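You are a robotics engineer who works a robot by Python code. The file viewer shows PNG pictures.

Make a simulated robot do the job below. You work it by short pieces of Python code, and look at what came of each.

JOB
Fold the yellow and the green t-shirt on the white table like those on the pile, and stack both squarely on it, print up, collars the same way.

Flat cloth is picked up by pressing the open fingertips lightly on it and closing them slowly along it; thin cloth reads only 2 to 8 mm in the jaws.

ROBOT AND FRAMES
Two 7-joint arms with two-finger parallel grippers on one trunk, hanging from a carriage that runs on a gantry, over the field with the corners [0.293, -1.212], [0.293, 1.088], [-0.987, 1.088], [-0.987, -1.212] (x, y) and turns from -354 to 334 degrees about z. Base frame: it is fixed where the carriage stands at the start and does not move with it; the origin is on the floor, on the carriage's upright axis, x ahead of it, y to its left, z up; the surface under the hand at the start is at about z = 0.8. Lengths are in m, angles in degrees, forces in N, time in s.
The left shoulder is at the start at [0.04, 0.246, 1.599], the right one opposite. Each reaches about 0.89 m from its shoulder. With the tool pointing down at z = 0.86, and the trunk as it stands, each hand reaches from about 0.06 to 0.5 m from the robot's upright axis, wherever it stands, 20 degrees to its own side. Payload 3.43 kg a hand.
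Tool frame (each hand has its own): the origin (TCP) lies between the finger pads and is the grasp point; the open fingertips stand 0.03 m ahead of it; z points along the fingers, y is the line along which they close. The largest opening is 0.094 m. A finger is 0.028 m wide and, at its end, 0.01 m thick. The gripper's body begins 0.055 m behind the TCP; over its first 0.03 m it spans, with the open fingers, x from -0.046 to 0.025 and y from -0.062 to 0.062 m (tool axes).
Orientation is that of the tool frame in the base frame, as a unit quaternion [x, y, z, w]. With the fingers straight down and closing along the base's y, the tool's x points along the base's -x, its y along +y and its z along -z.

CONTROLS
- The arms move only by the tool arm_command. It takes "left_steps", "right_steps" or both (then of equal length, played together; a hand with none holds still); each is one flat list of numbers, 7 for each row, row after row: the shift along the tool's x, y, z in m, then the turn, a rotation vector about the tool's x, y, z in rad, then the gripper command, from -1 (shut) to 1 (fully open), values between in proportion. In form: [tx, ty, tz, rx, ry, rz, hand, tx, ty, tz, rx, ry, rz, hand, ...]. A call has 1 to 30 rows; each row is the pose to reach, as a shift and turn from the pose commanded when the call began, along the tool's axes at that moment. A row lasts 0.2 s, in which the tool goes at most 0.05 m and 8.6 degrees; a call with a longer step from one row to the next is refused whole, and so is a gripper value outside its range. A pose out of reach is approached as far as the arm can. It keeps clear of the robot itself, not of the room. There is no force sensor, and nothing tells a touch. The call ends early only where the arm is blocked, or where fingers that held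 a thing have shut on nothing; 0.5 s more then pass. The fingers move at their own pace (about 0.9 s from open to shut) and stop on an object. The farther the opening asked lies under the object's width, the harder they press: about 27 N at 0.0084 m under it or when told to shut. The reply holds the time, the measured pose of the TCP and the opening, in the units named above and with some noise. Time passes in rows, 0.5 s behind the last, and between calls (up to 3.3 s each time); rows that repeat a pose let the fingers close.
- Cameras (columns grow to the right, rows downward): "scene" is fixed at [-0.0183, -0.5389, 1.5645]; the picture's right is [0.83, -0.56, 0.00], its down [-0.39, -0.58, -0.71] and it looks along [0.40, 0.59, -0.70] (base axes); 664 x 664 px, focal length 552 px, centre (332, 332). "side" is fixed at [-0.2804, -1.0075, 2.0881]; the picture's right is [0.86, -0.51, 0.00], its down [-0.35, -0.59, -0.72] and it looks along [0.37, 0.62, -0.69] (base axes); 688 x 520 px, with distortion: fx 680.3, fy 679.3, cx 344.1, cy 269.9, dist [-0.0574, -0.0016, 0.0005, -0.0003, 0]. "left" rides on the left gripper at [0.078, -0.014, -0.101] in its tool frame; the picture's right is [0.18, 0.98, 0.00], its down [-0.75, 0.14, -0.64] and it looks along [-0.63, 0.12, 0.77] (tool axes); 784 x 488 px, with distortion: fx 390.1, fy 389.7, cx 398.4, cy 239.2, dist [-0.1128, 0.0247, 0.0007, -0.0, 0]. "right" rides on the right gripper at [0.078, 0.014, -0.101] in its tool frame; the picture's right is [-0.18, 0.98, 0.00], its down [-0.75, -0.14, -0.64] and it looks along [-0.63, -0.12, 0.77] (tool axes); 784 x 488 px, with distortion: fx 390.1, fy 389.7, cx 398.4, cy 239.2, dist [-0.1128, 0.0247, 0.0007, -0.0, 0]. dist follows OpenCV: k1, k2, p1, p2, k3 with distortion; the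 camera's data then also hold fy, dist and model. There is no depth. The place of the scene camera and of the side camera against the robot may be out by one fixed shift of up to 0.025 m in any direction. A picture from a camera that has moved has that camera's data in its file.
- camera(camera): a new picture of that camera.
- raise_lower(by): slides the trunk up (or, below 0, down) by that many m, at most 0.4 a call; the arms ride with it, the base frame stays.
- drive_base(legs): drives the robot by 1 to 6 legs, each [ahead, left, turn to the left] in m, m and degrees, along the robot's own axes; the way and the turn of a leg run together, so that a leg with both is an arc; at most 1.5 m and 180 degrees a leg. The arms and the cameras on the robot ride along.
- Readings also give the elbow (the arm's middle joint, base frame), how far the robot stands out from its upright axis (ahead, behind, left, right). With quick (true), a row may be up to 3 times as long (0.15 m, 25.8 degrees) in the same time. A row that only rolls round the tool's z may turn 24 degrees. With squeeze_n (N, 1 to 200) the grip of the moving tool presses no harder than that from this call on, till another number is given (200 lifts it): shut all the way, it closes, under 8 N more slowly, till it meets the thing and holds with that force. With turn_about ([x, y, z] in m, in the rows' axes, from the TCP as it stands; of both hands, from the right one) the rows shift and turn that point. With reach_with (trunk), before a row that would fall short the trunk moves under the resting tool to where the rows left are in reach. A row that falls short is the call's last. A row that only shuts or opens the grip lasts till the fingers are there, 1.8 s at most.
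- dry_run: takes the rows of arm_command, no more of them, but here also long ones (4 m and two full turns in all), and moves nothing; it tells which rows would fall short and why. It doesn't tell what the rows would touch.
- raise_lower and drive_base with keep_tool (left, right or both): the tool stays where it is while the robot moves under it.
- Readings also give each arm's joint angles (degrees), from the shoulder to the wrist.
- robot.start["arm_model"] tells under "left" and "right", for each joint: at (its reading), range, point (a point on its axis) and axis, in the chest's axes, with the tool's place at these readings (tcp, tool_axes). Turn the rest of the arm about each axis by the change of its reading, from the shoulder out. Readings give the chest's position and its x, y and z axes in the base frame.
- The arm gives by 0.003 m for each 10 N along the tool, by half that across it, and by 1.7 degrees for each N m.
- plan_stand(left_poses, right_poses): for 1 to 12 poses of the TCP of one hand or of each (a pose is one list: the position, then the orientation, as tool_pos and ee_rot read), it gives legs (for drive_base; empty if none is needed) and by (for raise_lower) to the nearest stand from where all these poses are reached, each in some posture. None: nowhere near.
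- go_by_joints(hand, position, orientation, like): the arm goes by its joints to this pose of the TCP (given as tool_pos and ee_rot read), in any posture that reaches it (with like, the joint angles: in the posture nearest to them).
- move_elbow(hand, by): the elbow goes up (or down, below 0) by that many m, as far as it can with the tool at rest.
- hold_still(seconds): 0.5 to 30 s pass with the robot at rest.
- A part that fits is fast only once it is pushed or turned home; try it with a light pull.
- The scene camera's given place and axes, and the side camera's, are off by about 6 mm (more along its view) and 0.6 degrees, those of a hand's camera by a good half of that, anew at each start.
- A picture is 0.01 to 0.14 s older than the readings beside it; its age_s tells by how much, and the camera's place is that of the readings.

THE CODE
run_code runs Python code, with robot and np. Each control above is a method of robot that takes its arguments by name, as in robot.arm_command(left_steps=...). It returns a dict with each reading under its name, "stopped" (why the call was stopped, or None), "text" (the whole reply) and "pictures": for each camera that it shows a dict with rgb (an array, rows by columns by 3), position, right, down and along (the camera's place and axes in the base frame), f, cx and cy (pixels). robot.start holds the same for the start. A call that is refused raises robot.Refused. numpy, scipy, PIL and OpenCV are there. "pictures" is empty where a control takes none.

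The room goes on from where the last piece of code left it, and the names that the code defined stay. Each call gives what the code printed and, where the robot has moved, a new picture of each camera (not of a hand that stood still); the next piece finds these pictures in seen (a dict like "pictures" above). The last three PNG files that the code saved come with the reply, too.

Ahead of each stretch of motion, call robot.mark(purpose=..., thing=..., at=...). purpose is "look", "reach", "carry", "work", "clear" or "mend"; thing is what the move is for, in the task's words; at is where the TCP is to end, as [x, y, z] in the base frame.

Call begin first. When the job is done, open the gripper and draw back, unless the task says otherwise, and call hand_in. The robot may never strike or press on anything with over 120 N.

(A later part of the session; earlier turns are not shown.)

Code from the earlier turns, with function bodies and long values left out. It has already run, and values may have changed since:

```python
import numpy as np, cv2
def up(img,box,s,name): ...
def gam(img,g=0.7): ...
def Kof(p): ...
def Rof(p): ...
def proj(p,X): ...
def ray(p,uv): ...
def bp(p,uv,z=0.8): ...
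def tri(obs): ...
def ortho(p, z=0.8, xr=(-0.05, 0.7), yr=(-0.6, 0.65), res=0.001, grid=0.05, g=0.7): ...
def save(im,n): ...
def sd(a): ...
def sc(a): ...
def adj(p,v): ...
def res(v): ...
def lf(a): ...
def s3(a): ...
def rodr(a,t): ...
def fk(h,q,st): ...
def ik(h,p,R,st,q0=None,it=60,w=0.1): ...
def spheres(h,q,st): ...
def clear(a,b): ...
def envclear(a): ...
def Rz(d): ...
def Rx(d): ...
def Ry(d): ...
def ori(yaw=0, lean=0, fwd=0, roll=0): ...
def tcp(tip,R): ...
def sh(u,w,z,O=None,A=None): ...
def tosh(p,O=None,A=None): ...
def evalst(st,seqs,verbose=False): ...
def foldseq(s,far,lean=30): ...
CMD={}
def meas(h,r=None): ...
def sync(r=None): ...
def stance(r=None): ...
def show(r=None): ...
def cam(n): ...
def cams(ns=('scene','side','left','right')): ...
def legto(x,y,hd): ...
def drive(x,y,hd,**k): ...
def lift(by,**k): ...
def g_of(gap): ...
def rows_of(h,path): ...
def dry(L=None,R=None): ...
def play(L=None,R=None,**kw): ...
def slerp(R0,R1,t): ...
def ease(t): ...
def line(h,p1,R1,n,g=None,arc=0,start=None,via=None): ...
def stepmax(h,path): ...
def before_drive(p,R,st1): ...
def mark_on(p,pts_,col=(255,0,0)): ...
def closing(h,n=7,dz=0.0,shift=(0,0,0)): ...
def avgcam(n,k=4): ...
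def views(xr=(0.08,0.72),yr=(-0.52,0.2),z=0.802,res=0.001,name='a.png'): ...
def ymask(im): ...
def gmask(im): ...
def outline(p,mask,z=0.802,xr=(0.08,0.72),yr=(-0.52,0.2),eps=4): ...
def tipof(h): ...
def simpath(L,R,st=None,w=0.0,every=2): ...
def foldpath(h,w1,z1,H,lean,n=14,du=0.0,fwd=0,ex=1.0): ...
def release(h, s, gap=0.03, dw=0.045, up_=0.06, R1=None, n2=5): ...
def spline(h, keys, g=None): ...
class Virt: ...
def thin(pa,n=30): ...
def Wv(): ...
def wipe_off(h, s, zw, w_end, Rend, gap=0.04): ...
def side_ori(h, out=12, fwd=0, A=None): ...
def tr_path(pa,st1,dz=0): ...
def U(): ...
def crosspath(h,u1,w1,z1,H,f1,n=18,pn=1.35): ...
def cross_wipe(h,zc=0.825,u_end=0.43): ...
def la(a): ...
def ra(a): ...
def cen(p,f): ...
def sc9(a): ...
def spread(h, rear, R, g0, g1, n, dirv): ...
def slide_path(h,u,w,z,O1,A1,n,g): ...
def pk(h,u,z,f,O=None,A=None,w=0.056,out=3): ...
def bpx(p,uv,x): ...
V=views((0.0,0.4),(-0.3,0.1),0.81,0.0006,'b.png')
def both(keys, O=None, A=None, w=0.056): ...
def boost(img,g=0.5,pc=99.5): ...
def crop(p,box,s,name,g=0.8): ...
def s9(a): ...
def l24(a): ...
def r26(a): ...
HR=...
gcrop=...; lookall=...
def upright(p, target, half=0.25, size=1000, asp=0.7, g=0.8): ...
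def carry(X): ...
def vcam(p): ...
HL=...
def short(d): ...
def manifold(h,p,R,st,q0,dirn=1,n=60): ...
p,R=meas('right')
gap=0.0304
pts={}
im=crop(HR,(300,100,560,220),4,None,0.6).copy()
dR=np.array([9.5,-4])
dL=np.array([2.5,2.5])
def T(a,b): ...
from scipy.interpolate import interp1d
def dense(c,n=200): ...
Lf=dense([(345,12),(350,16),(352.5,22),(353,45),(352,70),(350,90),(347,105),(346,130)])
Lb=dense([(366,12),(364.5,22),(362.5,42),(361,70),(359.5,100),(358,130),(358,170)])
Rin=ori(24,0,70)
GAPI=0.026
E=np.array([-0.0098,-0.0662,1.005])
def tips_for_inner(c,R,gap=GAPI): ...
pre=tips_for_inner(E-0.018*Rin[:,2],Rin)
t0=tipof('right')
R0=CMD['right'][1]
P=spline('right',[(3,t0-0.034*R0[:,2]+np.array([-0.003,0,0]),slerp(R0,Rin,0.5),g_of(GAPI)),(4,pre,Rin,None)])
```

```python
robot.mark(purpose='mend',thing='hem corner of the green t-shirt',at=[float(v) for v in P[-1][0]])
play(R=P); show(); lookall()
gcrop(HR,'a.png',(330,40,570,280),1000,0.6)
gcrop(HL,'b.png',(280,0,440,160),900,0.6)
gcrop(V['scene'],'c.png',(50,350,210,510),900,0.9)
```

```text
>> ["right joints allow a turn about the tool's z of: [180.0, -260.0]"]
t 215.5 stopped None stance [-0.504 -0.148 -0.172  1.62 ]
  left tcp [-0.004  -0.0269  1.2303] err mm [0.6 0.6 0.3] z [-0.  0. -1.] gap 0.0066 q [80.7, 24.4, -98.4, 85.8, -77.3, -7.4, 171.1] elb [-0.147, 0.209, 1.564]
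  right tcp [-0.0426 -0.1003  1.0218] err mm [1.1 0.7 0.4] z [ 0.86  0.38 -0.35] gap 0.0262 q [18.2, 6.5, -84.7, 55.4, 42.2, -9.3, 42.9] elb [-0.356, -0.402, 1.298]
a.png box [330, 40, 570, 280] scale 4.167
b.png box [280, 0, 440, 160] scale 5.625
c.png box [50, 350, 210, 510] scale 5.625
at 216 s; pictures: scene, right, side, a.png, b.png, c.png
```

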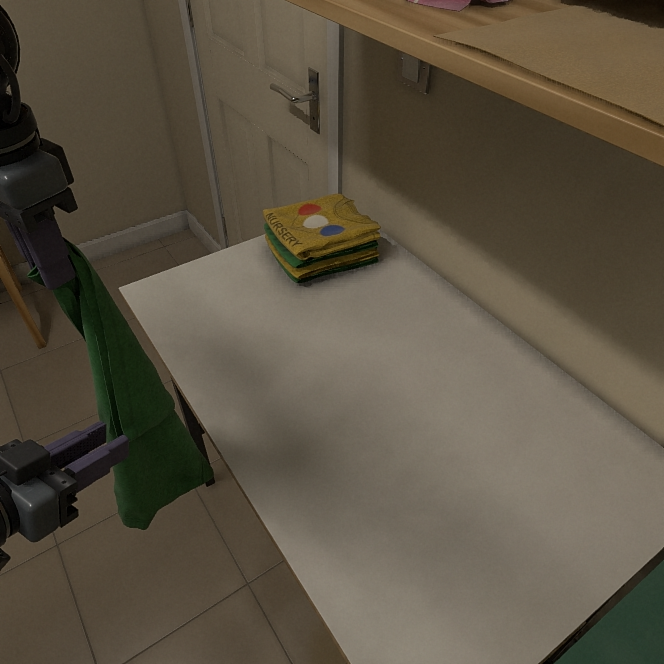

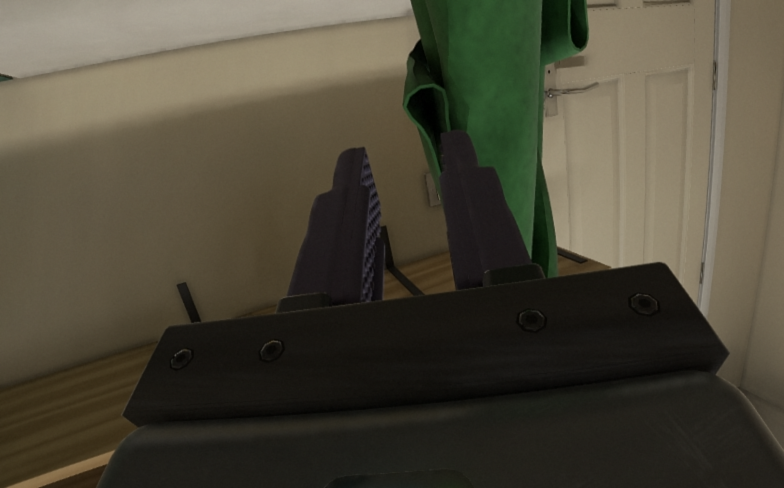

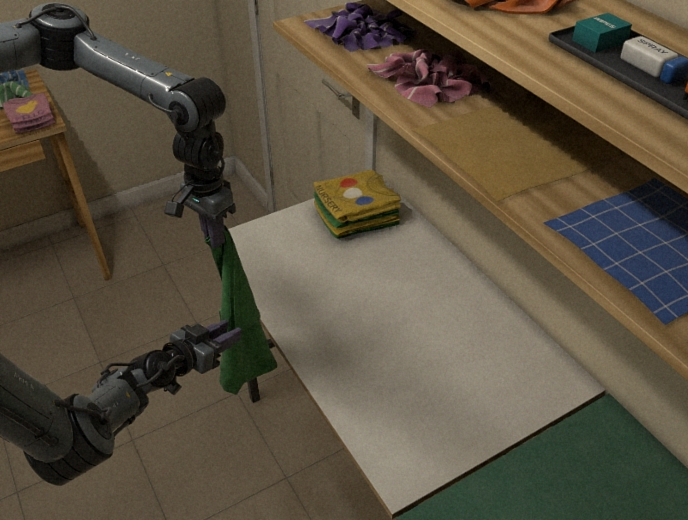

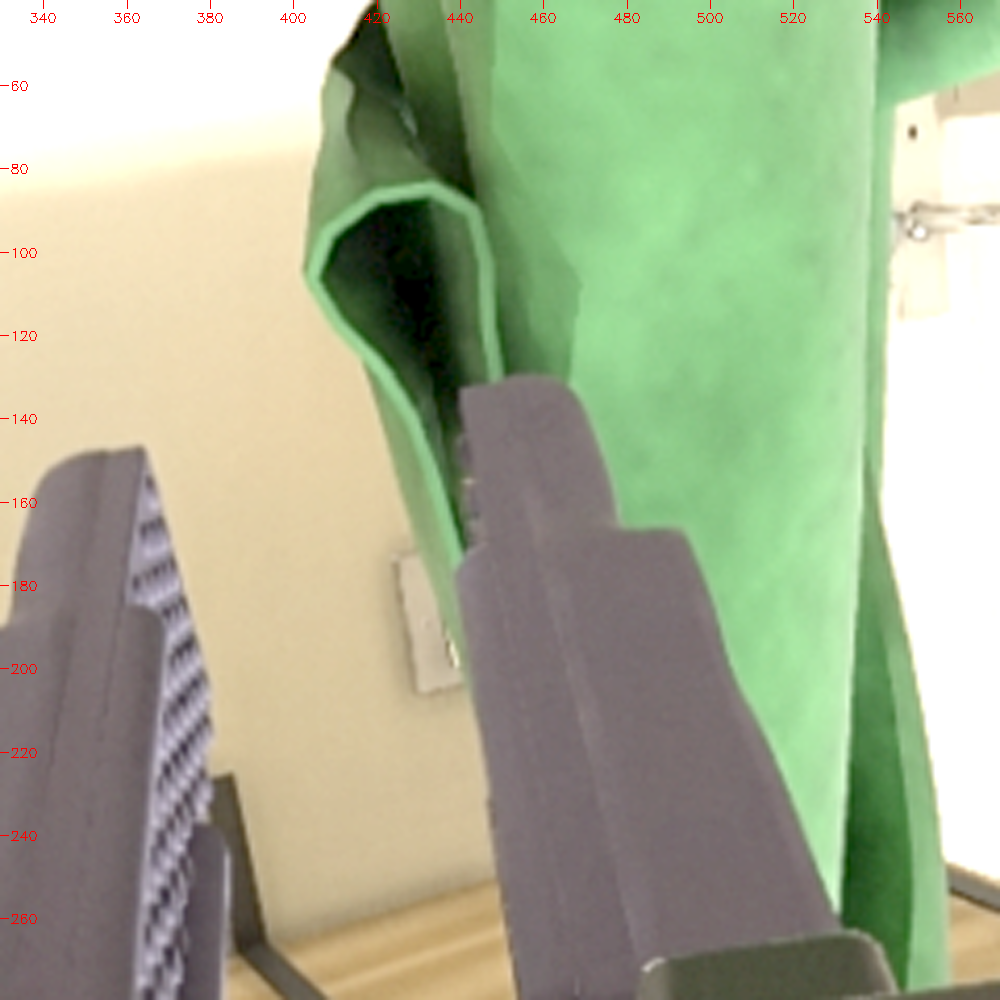

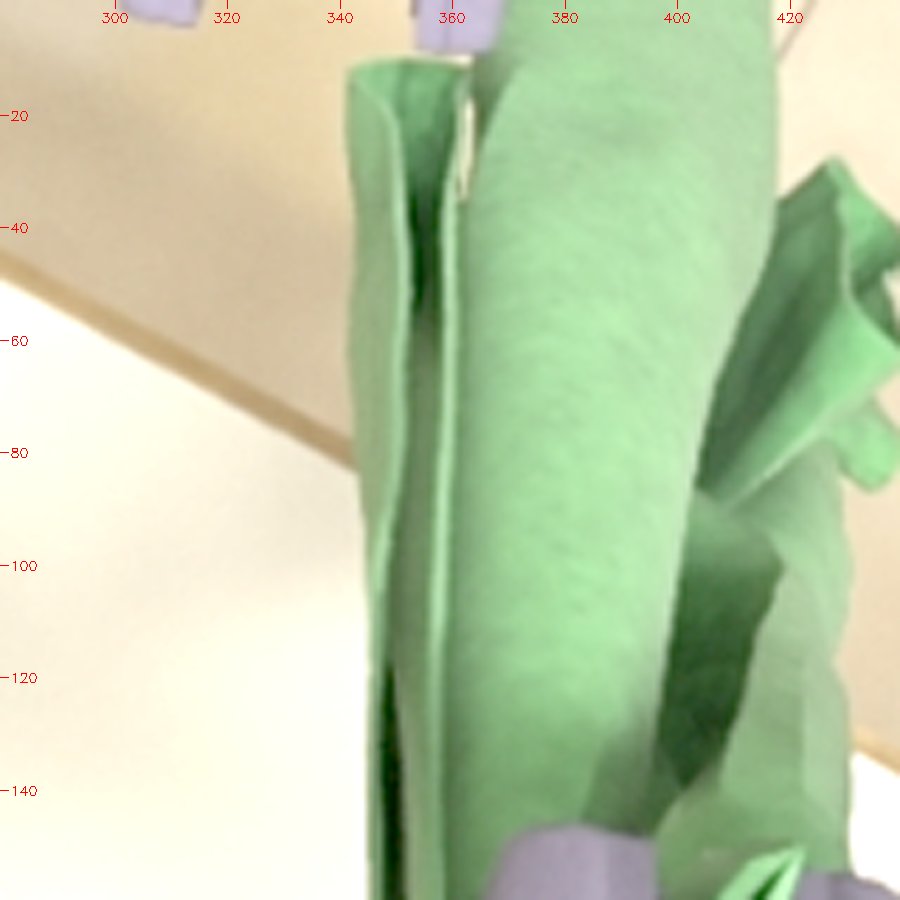

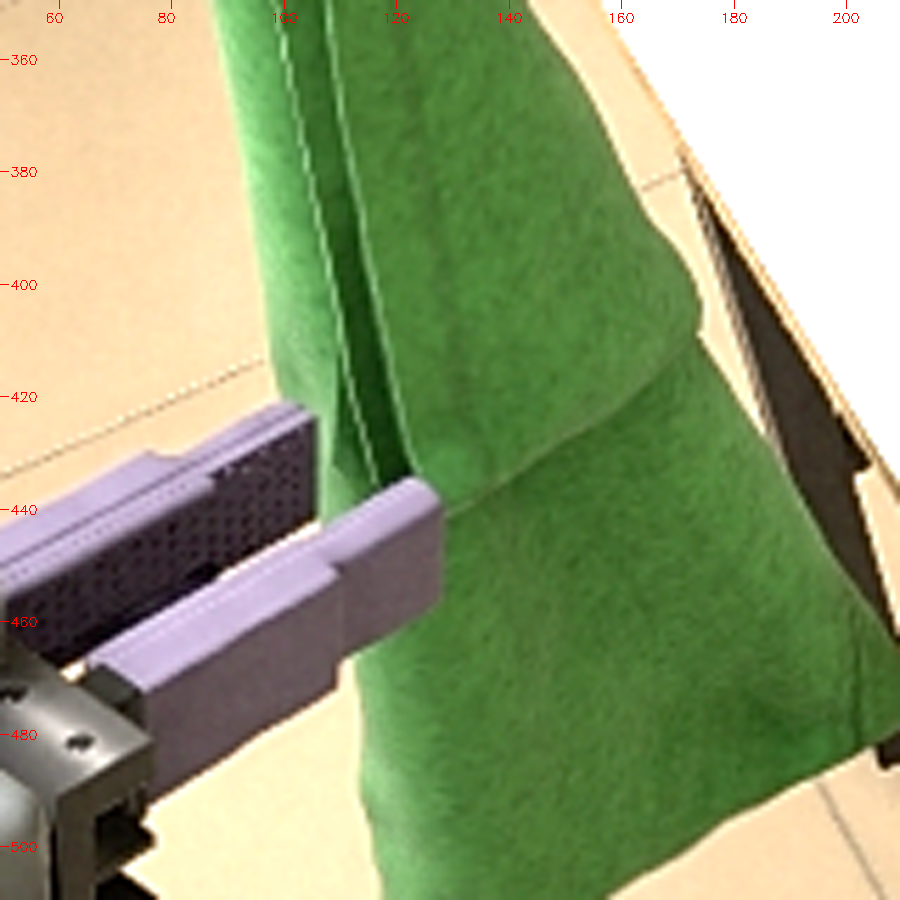

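```python
p,R=meas('right')
def tool(x): return (R.T@(x-p))
# calibrate right camera on the finger: inner face edge pixels
for uv in [(441,132),(443,175),(449,235),(452,262),(466,133),(364,147),(380,215)]:
    d=R.T@ray(HR,np.array([uv],float))[0] if False else None
import inspect
def rt(uv):
    d=np.array(ray(HR,uv)).reshape(-1)[-3:]; return R.T@d
c=tool(HR['position']); print('cam',c)
for uv in [(441,132),(468,133),(364,147),(338,152)]:
    d=rt(uv); s=(0.014-c[0])/d[0]; print(uv,(c+s*d).round(4))
for nm,L in (('front',[(425,86),(408,96),(404,106),(416,124),(428,139),(436,160),(441,178)]),('back',[(436,86),(445,93),(446,110),(449,130)])):
    for uv in L:
        d=rt(uv); print(nm,uv,[(c+(zz-c[2])/d[2]*d).round(4).tolist() for zz in (0.047,0.055)])
```

```text
cam [ 0.07733928  0.01535058 -0.10066482]
(441, 132) [0.014  0.0198 0.0345]
(468, 133) [0.014  0.0292 0.03  ]
(364, 147) [ 0.014  -0.0094  0.033 ]
(338, 152) [ 0.014  -0.0195  0.0327]
front (425, 86) [[0.0279, 0.0166, 0.047], [0.0252, 0.0166, 0.055]]
front (408, 96) [[0.0252, 0.0096, 0.047], [0.0224, 0.0093, 0.055]]
front (404, 106) [[0.0216, 0.0074, 0.047], [0.0186, 0.007, 0.055]]
front (416, 124) [[0.0134, 0.0108, 0.047], [0.0099, 0.0106, 0.055]]
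front (428, 139) [[0.006, 0.0146, 0.047], [0.0022, 0.0146, 0.055]]
front (436, 160) [[-0.0042, 0.0166, 0.047], [-0.0086, 0.0167, 0.055]]
front (441, 178) [[-0.0134, 0.0176, 0.047], [-0.0183, 0.0177, 0.055]]
back (436, 86) [[0.0271, 0.0207, 0.047], [0.0244, 0.021, 0.055]]
back (445, 93) [[0.0239, 0.0237, 0.047], [0.021, 0.0241, 0.055]]
back (446, 110) [[0.017, 0.0233, 0.047], [0.0138, 0.0237, 0.055]]
back (449, 130) [[0.0084, 0.0235, 0.047], [0.0047, 0.024, 0.055]]
at 216 s; pictures: none, as the robot has not moved
```

```python
p,R=CMD['right']
R1=R@Rz(-9); R2=Rz(-6)@R1
def inner_to_tips(c,Rm): return np.array(c)-Rm[:,1]*0.0188
c1=p+R@np.array([0.0055,0.0147,0.040])
c2=p+R@np.array([0.0045,0.0145,0.056])
c3=p+R@np.array([0.002,0.0125,0.073])
P=spline('right',[(3,inner_to_tips(c1,R1),R1,None),(3,inner_to_tips(c2,R1),R1,None),(4,inner_to_tips(c3,R2),R2,None)])
print(c1,c2,c3,stepmax('right',P)); t=dry(R=P); print(t)
if 'every row' in t:
    robot.mark(purpose='reach',thing='hem corner of the green t-shirt',at=[float(v) for v in P[-1][0]])
    play(R=P); show(); lookall()
    gcrop(HR,'a.png',(330,40,570,280),1000,0.6)
    gcrop(HL,'b.png',(280,0,440,160),900,0.6)
    gcrop(V['scene'],'c.png',(50,350,210,510),900,0.9)
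```

```text
[-0.01704386 -0.07303748  1.00256785] [-0.00291484 -0.06696575  0.99803522] [ 0.01327345 -0.06194754  0.99457011] (np.float64(0.006), np.float64(3.0))
every row is in reach
  >> ["right joints allow a turn about the tool's z of: [80.0, -270.0]"]
t 218.6 stopped None stance [-0.504 -0.148 -0.172  1.62 ]
  left tcp [-0.0042 -0.0265  1.2303] err mm [0.4 1.  0.3] z [-0.  0. -1.] gap 0.0066 q [80.7, 24.4, -98.4, 85.8, -77.3, -7.4, 171.1] elb [-0.147, 0.209, 1.564]
  right tcp [-0.0069 -0.0866  1.0076] err mm [-0.1  1.4  0. ] z [ 0.89  0.29 -0.34] gap 0.0262 q [20.3, -5.8, -82.3, 34.7, 43.3, -6.3, 40.3] elb [-0.345, -0.329, 1.309]
a.png box [330, 40, 570, 280] scale 4.167
b.png box [280, 0, 440, 160] scale 5.625
c.png box [50, 350, 210, 510] scale 5.625
at 219 s; pictures: scene, right, side, a.png, b.png, c.png
```

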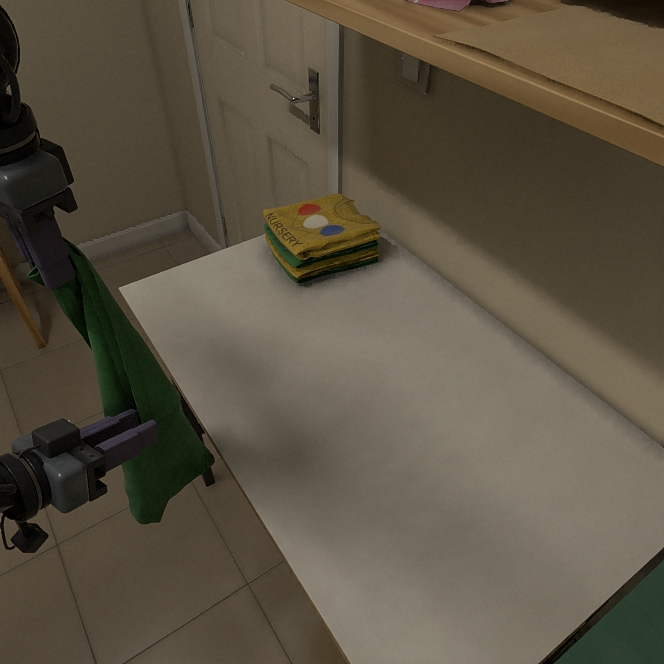

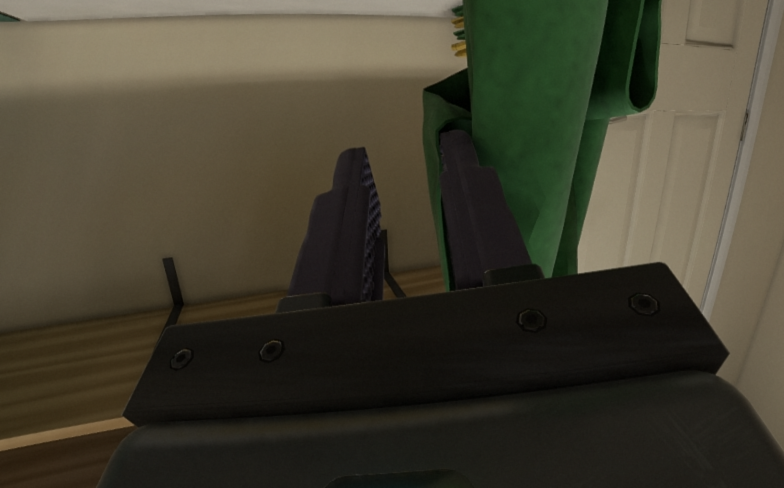

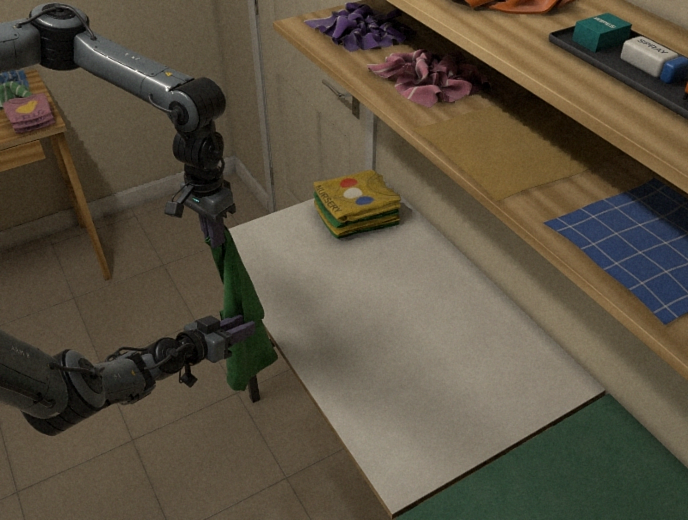

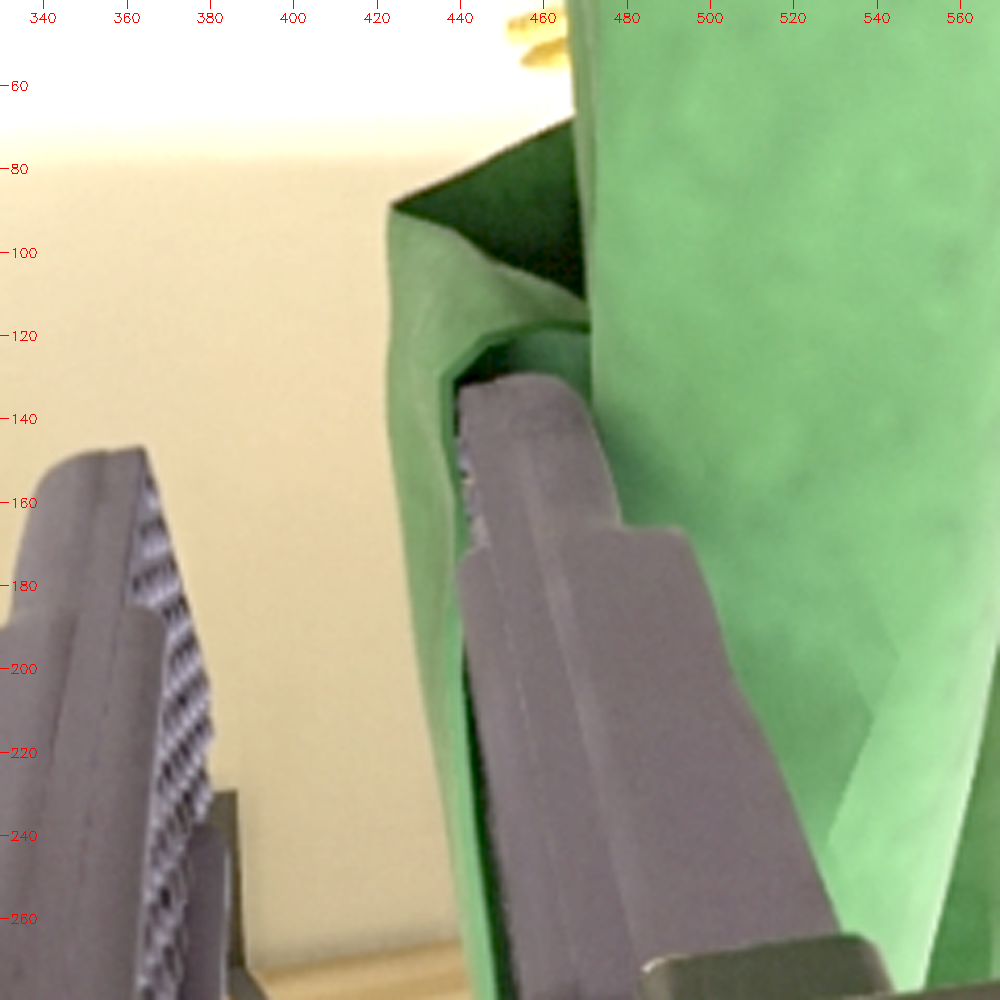

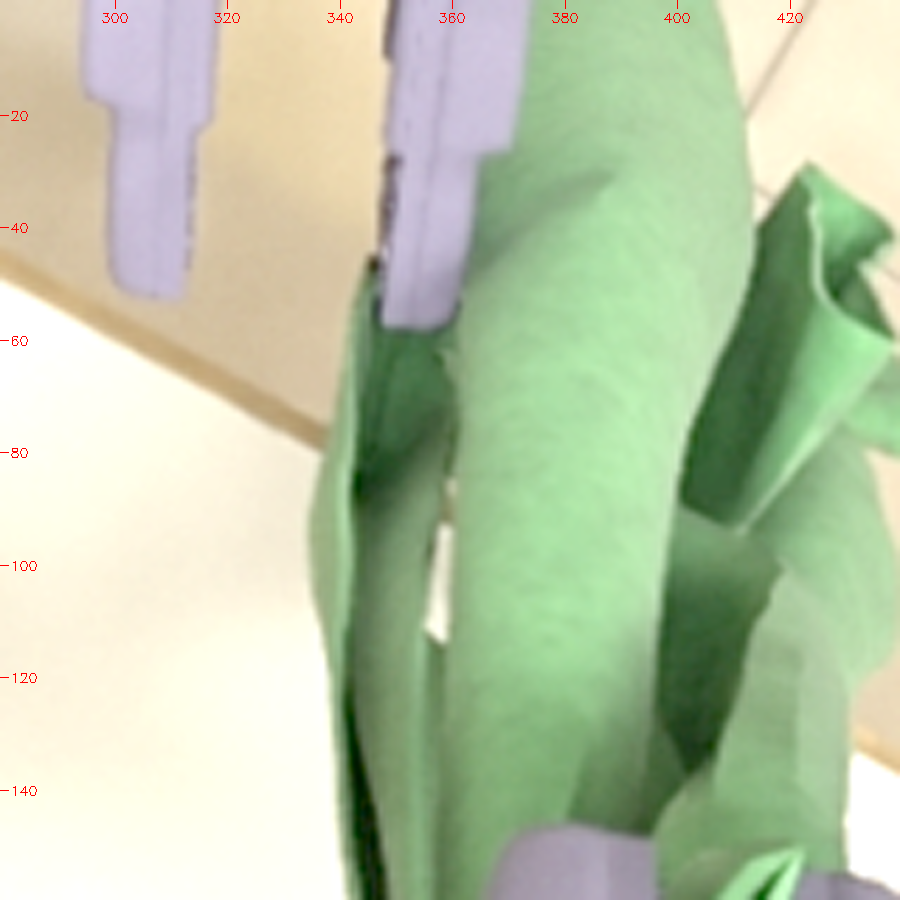

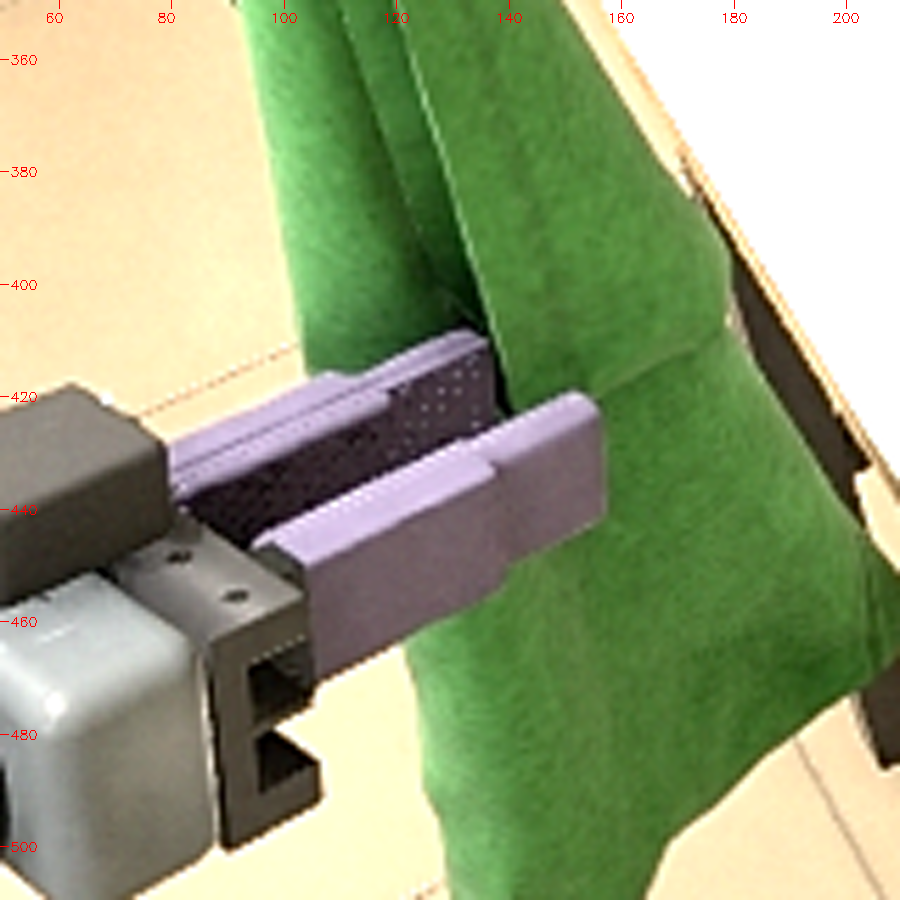

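```python
p,R=CMD['right']; t0=tipof('right'); print(t0, t0+R[:,1]*0.0188)
Rb=ori(9,0,68); G2=0.06
def in2tip(c,Rm,gap): return np.array(c)-Rm[:,1]*(gap/2+0.0058)
P=spline('right',[(3,in2tip((-0.012,-0.072,0.990),slerp(R,Rb,0.35),0.026),slerp(R,Rb,0.35),None),
                  (4,in2tip((-0.004,-0.074,0.950),slerp(R,Rb,0.8),0.045),slerp(R,Rb,0.8),g_of(0.045)),
                  (3,in2tip((0.016,-0.064,0.944),Rb,G2),Rb,g_of(G2)),
                  (4,in2tip((0.020,-0.028,0.944),Rb,G2),Rb,None)])
print(stepmax('right',P)); print(dry(R=P))
with Virt() as v:
    v.add(None,P)
    Q=spline('right',[(5,in2tip((0.020,-0.030,0.998),Rb,G2),Rb,None)])
print(dry(R=P+Q))
```

```text
[ 0.01996808 -0.07929644  0.99733372] [ 0.01327345 -0.06194754  0.99457011]
(np.float64(0.013), np.float64(1.7))
right hand would fall short: row 7, 8, 9, 10, 11, 12, 13, 14 (row 7: the arm would meet the robot's body; short by 0.008 m and 2.0 degrees; the last pose is in reach with the trunk moved by -0.1 m; with reach_with the robot looks for a place from which the rows are in reach)
right hand would fall short: row 7, 8, 9, 10, 11, 12, 13, 14, 15, 16, 17 (row 7: the arm would meet the robot's body; short by 0.008 m and 2.0 degrees; the last pose is in reach with the trunk moved by -0.05 m; with reach_with the robot looks for a place from which the rows are in reach)
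at 219 s; pictures: scene, side
```

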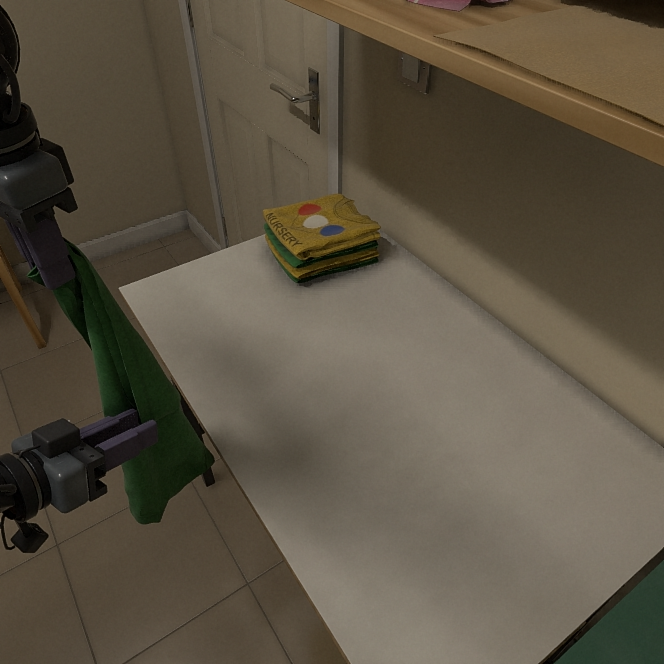

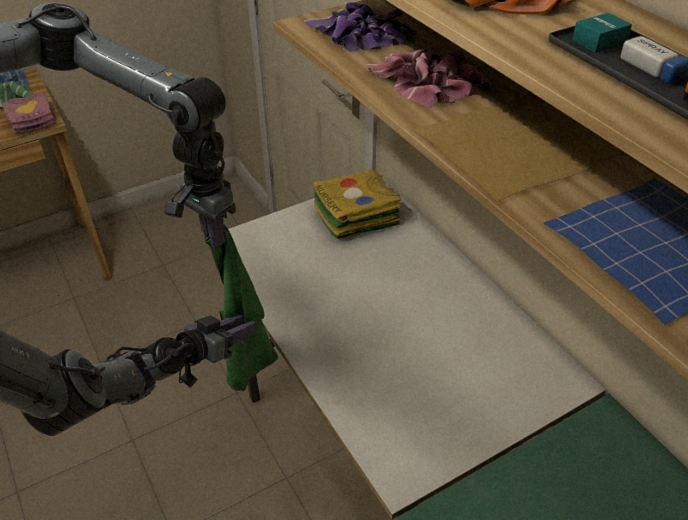

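```python
tl=tipof('left'); RL=CMD['left'][1]; print(tl)
Rb=ori(12,0,68)
P=spline('right',[(3,in2tip((-0.012,-0.072,0.995),slerp(R,Rb,0.35),0.026),slerp(R,Rb,0.35),None),
                  (4,in2tip((-0.004,-0.077,0.994),slerp(R,Rb,0.8),0.045),slerp(R,Rb,0.8),g_of(0.045)),
                  (3,in2tip((0.016,-0.076,0.994),Rb,G2),Rb,g_of(G2)),
                  (5,in2tip((0.020,-0.070,0.994),Rb,G2),Rb,None)])
RL2=Rz(-5)@RL
PL=spline('left',[(3,tl+[0,0,0.005],None,None),(4,tl+[0,-0.003,0.044],Rz(-2)@RL,None),(3,tl+[0,-0.012,0.05],Rz(-3)@RL,None),(5,tl+[0,-0.042,0.05],RL2,None)])
print(stepmax('right',P),stepmax('left',PL)); print(dry(PL,P))
with Virt() as v:
    v.add(PL,P)
    QL=spline('left',[(5,tl+[0,-0.042,-0.004],None,None)])
print(dry(PL+QL,P+[P[-1]]*5))
```

```text
[-0.00462315 -0.02746674  1.2       ]
(np.float64(0.013), np.float64(1.5)) (np.float64(0.012), np.float64(0.5))
every row is in reach
every row is in reach
at 219 s; pictures: scene, side
```

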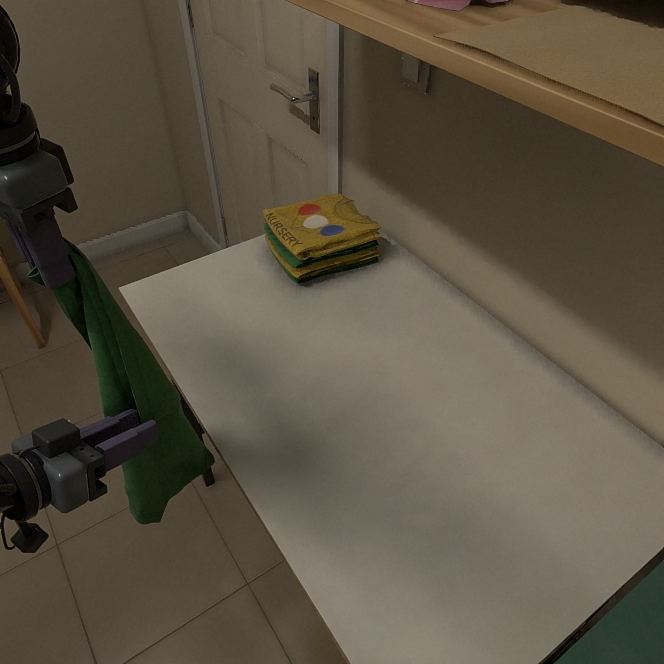

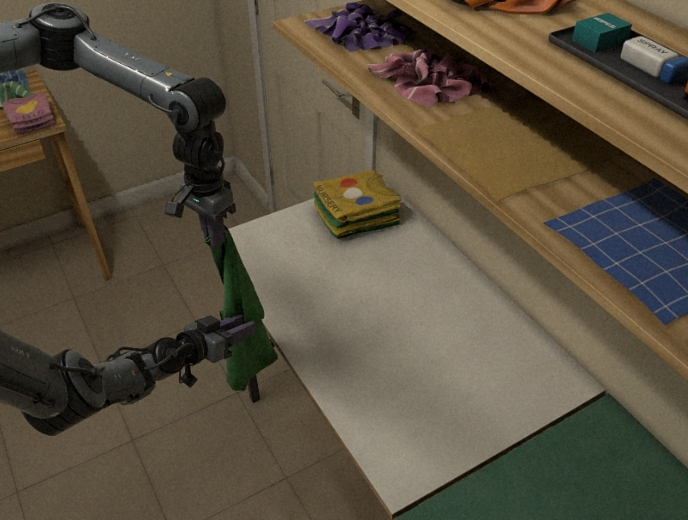

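```python
robot.mark(purpose='mend',thing='hem corner of the green t-shirt',at=[float(v) for v in P[-1][0]])
play(PL,P); show(); lookall()
gcrop(HR,'a.png',(280,40,620,340),1000,0.6)
gcrop(HL,'b.png',(280,0,480,200),900,0.6)
gcrop(V['scene'],'c.png',(30,320,230,520),900,0.9)
```

```text
>> ["left joints allow a turn about the tool's z of: [360.0, 0.0]", "right joints allow a turn about the tool's z of: [70.0, -290.0]"]
t 222.5 stopped None stance [-0.504 -0.148 -0.166  1.62 ]
  left tcp [-0.0043 -0.0686  1.2801] err mm [0.3 0.9 0.1] z [-0.  0. -1.] gap 0.0066 q [86.4, 19.1, -97.9, 86.3, -80.9, -2.6, 172.3] elb [-0.134, 0.179, 1.595]
  right tcp [ 0.0011 -0.1098  1.0052] err mm [ 0.9  1.  -0. ] z [ 0.91  0.2  -0.37] gap 0.0602 q [19.5, -5.2, -78.4, 36.3, 44.1, -9.8, 47.8] elb [-0.347, -0.334, 1.307]
a.png box [280, 40, 620, 340] scale 2.941
b.png box [280, 0, 480, 200] scale 4.5
c.png box [30, 320, 230, 520] scale 4.5
at 224 s; pictures: scene, right, left, side, a.png, b.png, c.png
```

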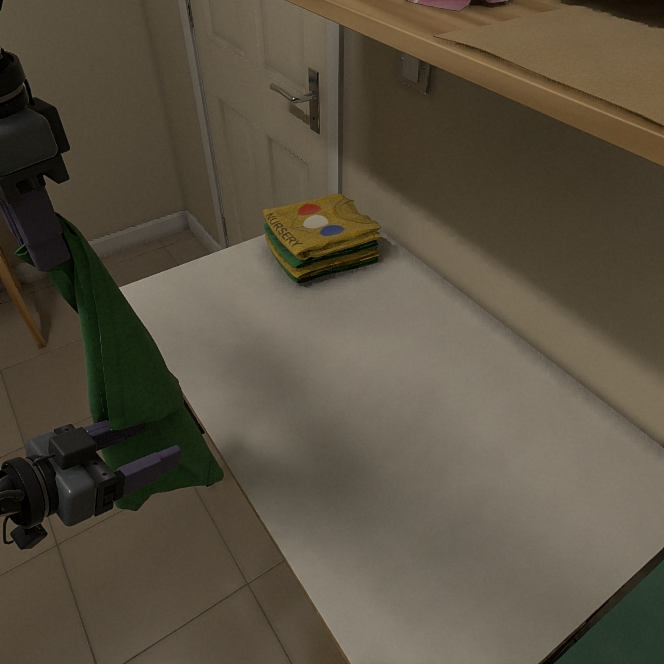

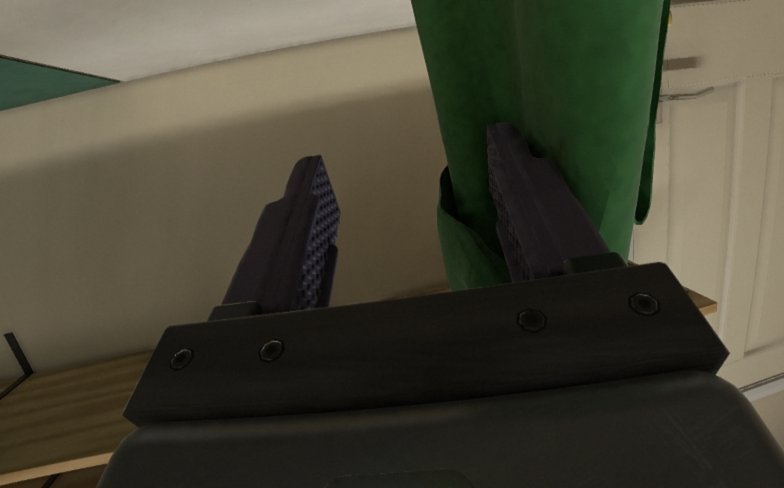

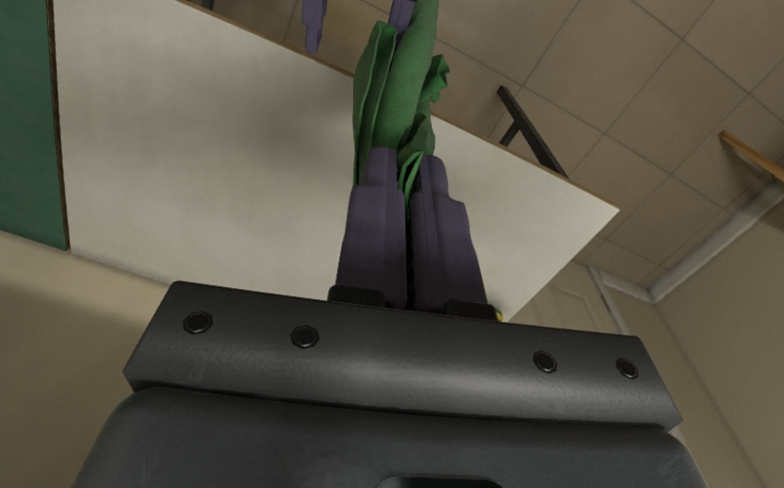

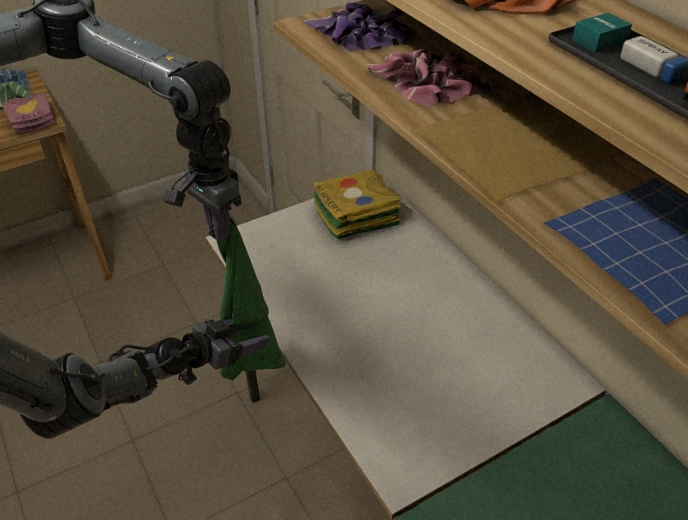

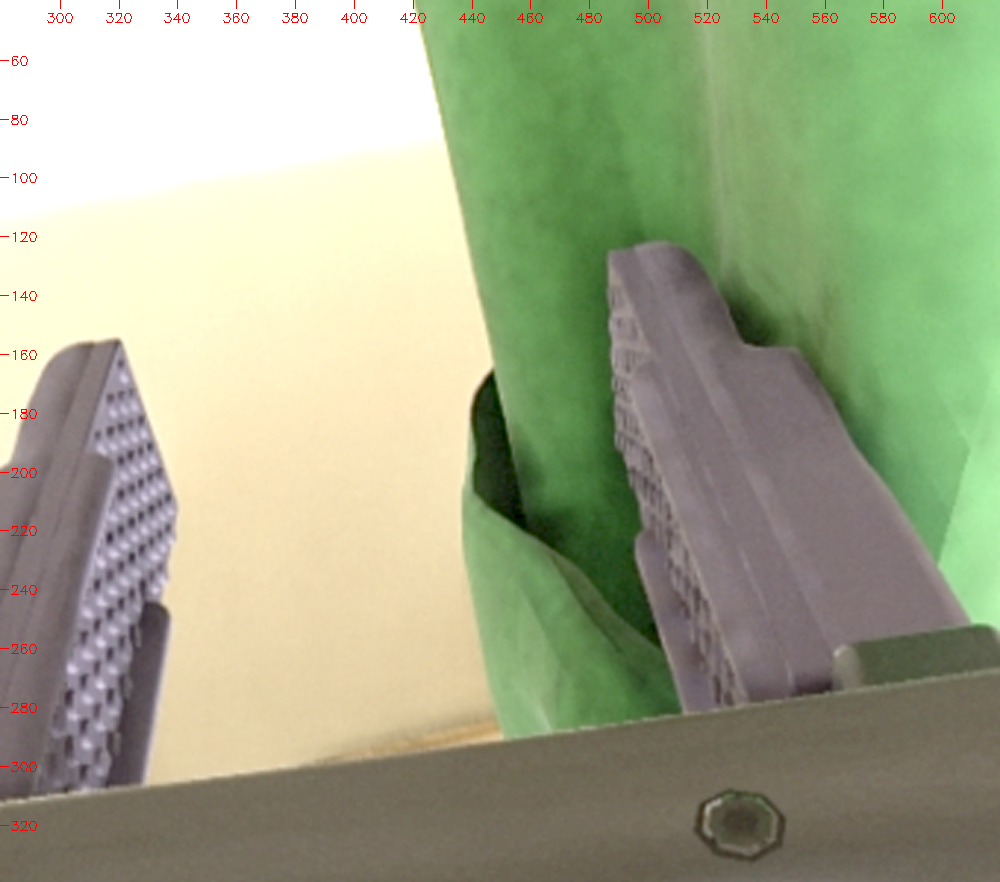

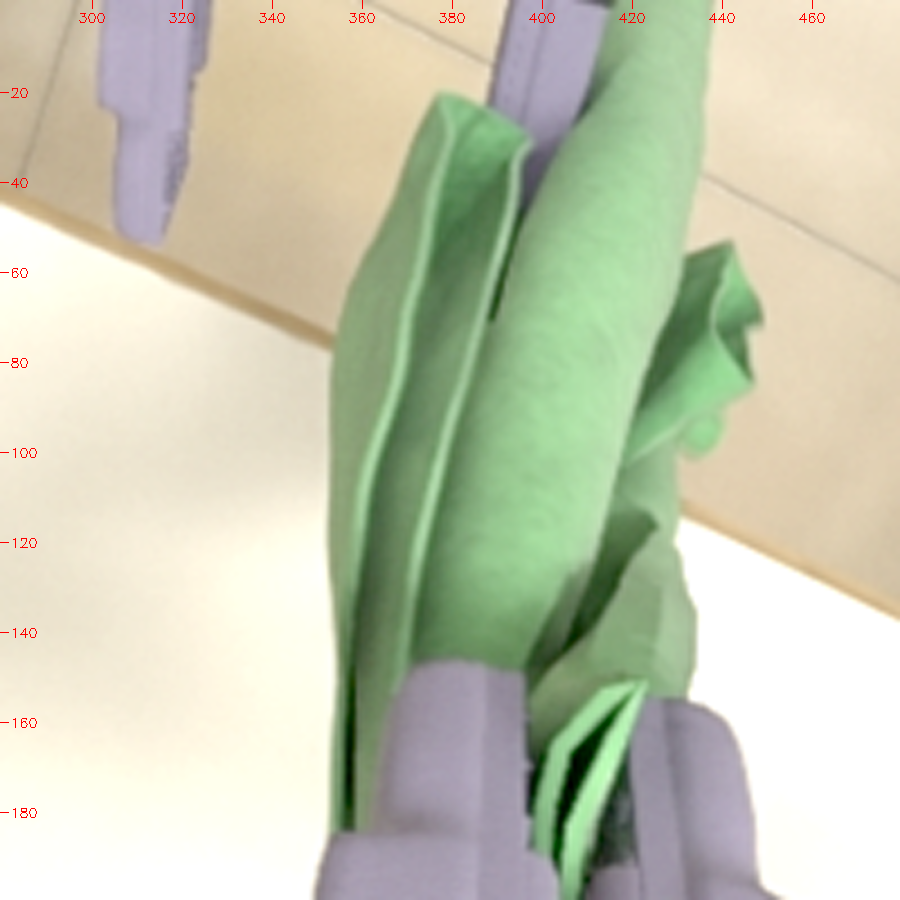

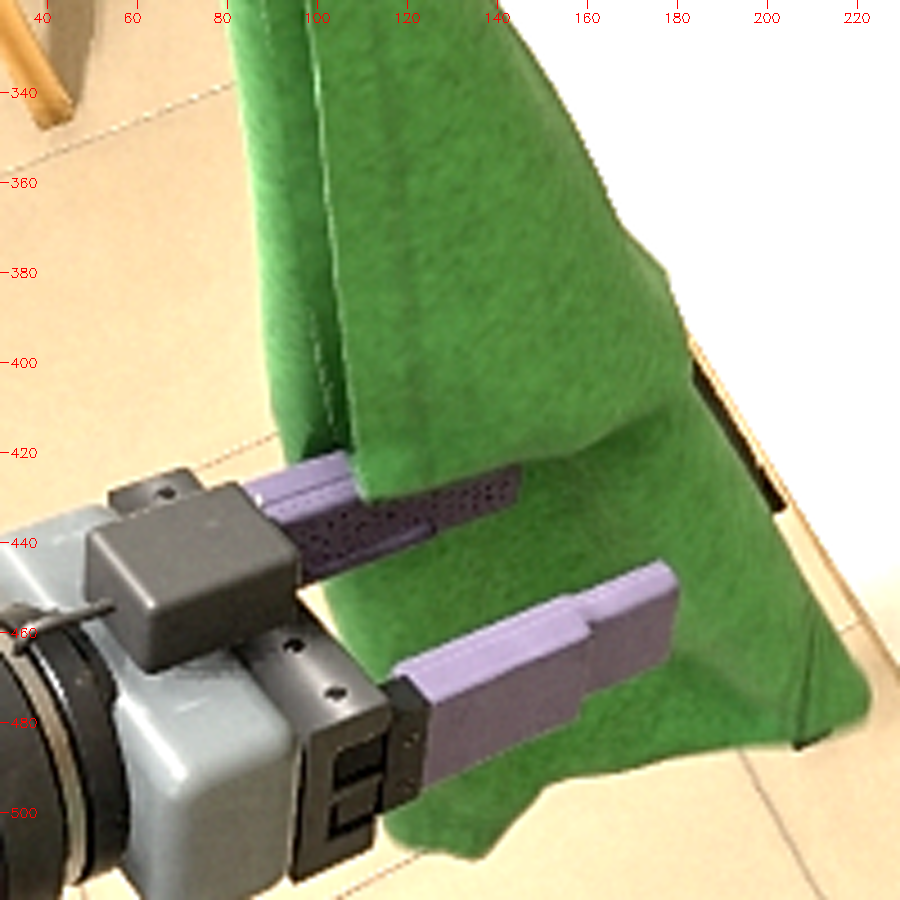

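```python
tl2=tipof('left'); tr2=tipof('right')
for dl,dr,dy,yw in [(0.03,0.025,-4,12),(0.04,0.015,-5,12),(0.055,0.0,-7,12),(0.03,0.025,-4,15)]:
    PL=spline('left',[(6,tl2+[0,-dl,-0.002],Rz(dy)@CMD['left'][1],None)])
    P=spline('right',[(6,tr2+[-0.004,dr,0],ori(yw,0,68),None)])
    t=dry(PL,P); print(dl,dr,dy,yw,t)
    if 'every row' in t: break
if 'every row' in t:
    robot.mark(purpose='mend',thing='hem corner of the green t-shirt',at=[float(v) for v in P[-1][0]])
    play(PL,P); show(); lookall()
    gcrop(HR,'a.png',(280,40,620,340),1000,0.6)
    gcrop(HL,'b.png',(300,0,500,200),900,0.6)
    gcrop(V['scene'],'c.png',(30,320,230,520),900,0.9)
```

```text
0.03 0.025 -4 12 every row is in reach
  >> ["left joints allow a turn about the tool's z of: [360.0, 0.0]", "right joints allow a turn about the tool's z of: [0.0, -290.0]"]
t 226.0 stopped None stance [-0.504 -0.148 -0.172  1.62 ]
  left tcp [-0.0044 -0.0985  1.2785] err mm [0.2 1.  0.5] z [-0.  0. -1.] gap 0.0066 q [90.3, 13.8, -104.3, 84.3, -76.1, 1.9, 171.9] elb [-0.127, 0.149, 1.615]
  right tcp [-0.0031 -0.0849  1.0051] err mm [ 0.7  0.9 -0.1] z [ 0.91  0.2  -0.37] gap 0.0602 q [26.1, -9.2, -102.2, 28.0, 45.4, -24.1, 68.8] elb [-0.326, -0.31, 1.322]
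a.png box [280, 40, 620, 340] scale 2.941
b.png box [300, 0, 500, 200] scale 4.5
c.png box [30, 320, 230, 520] scale 4.5
at 227 s; pictures: scene, right, left, side, a.png, b.png, c.png
```

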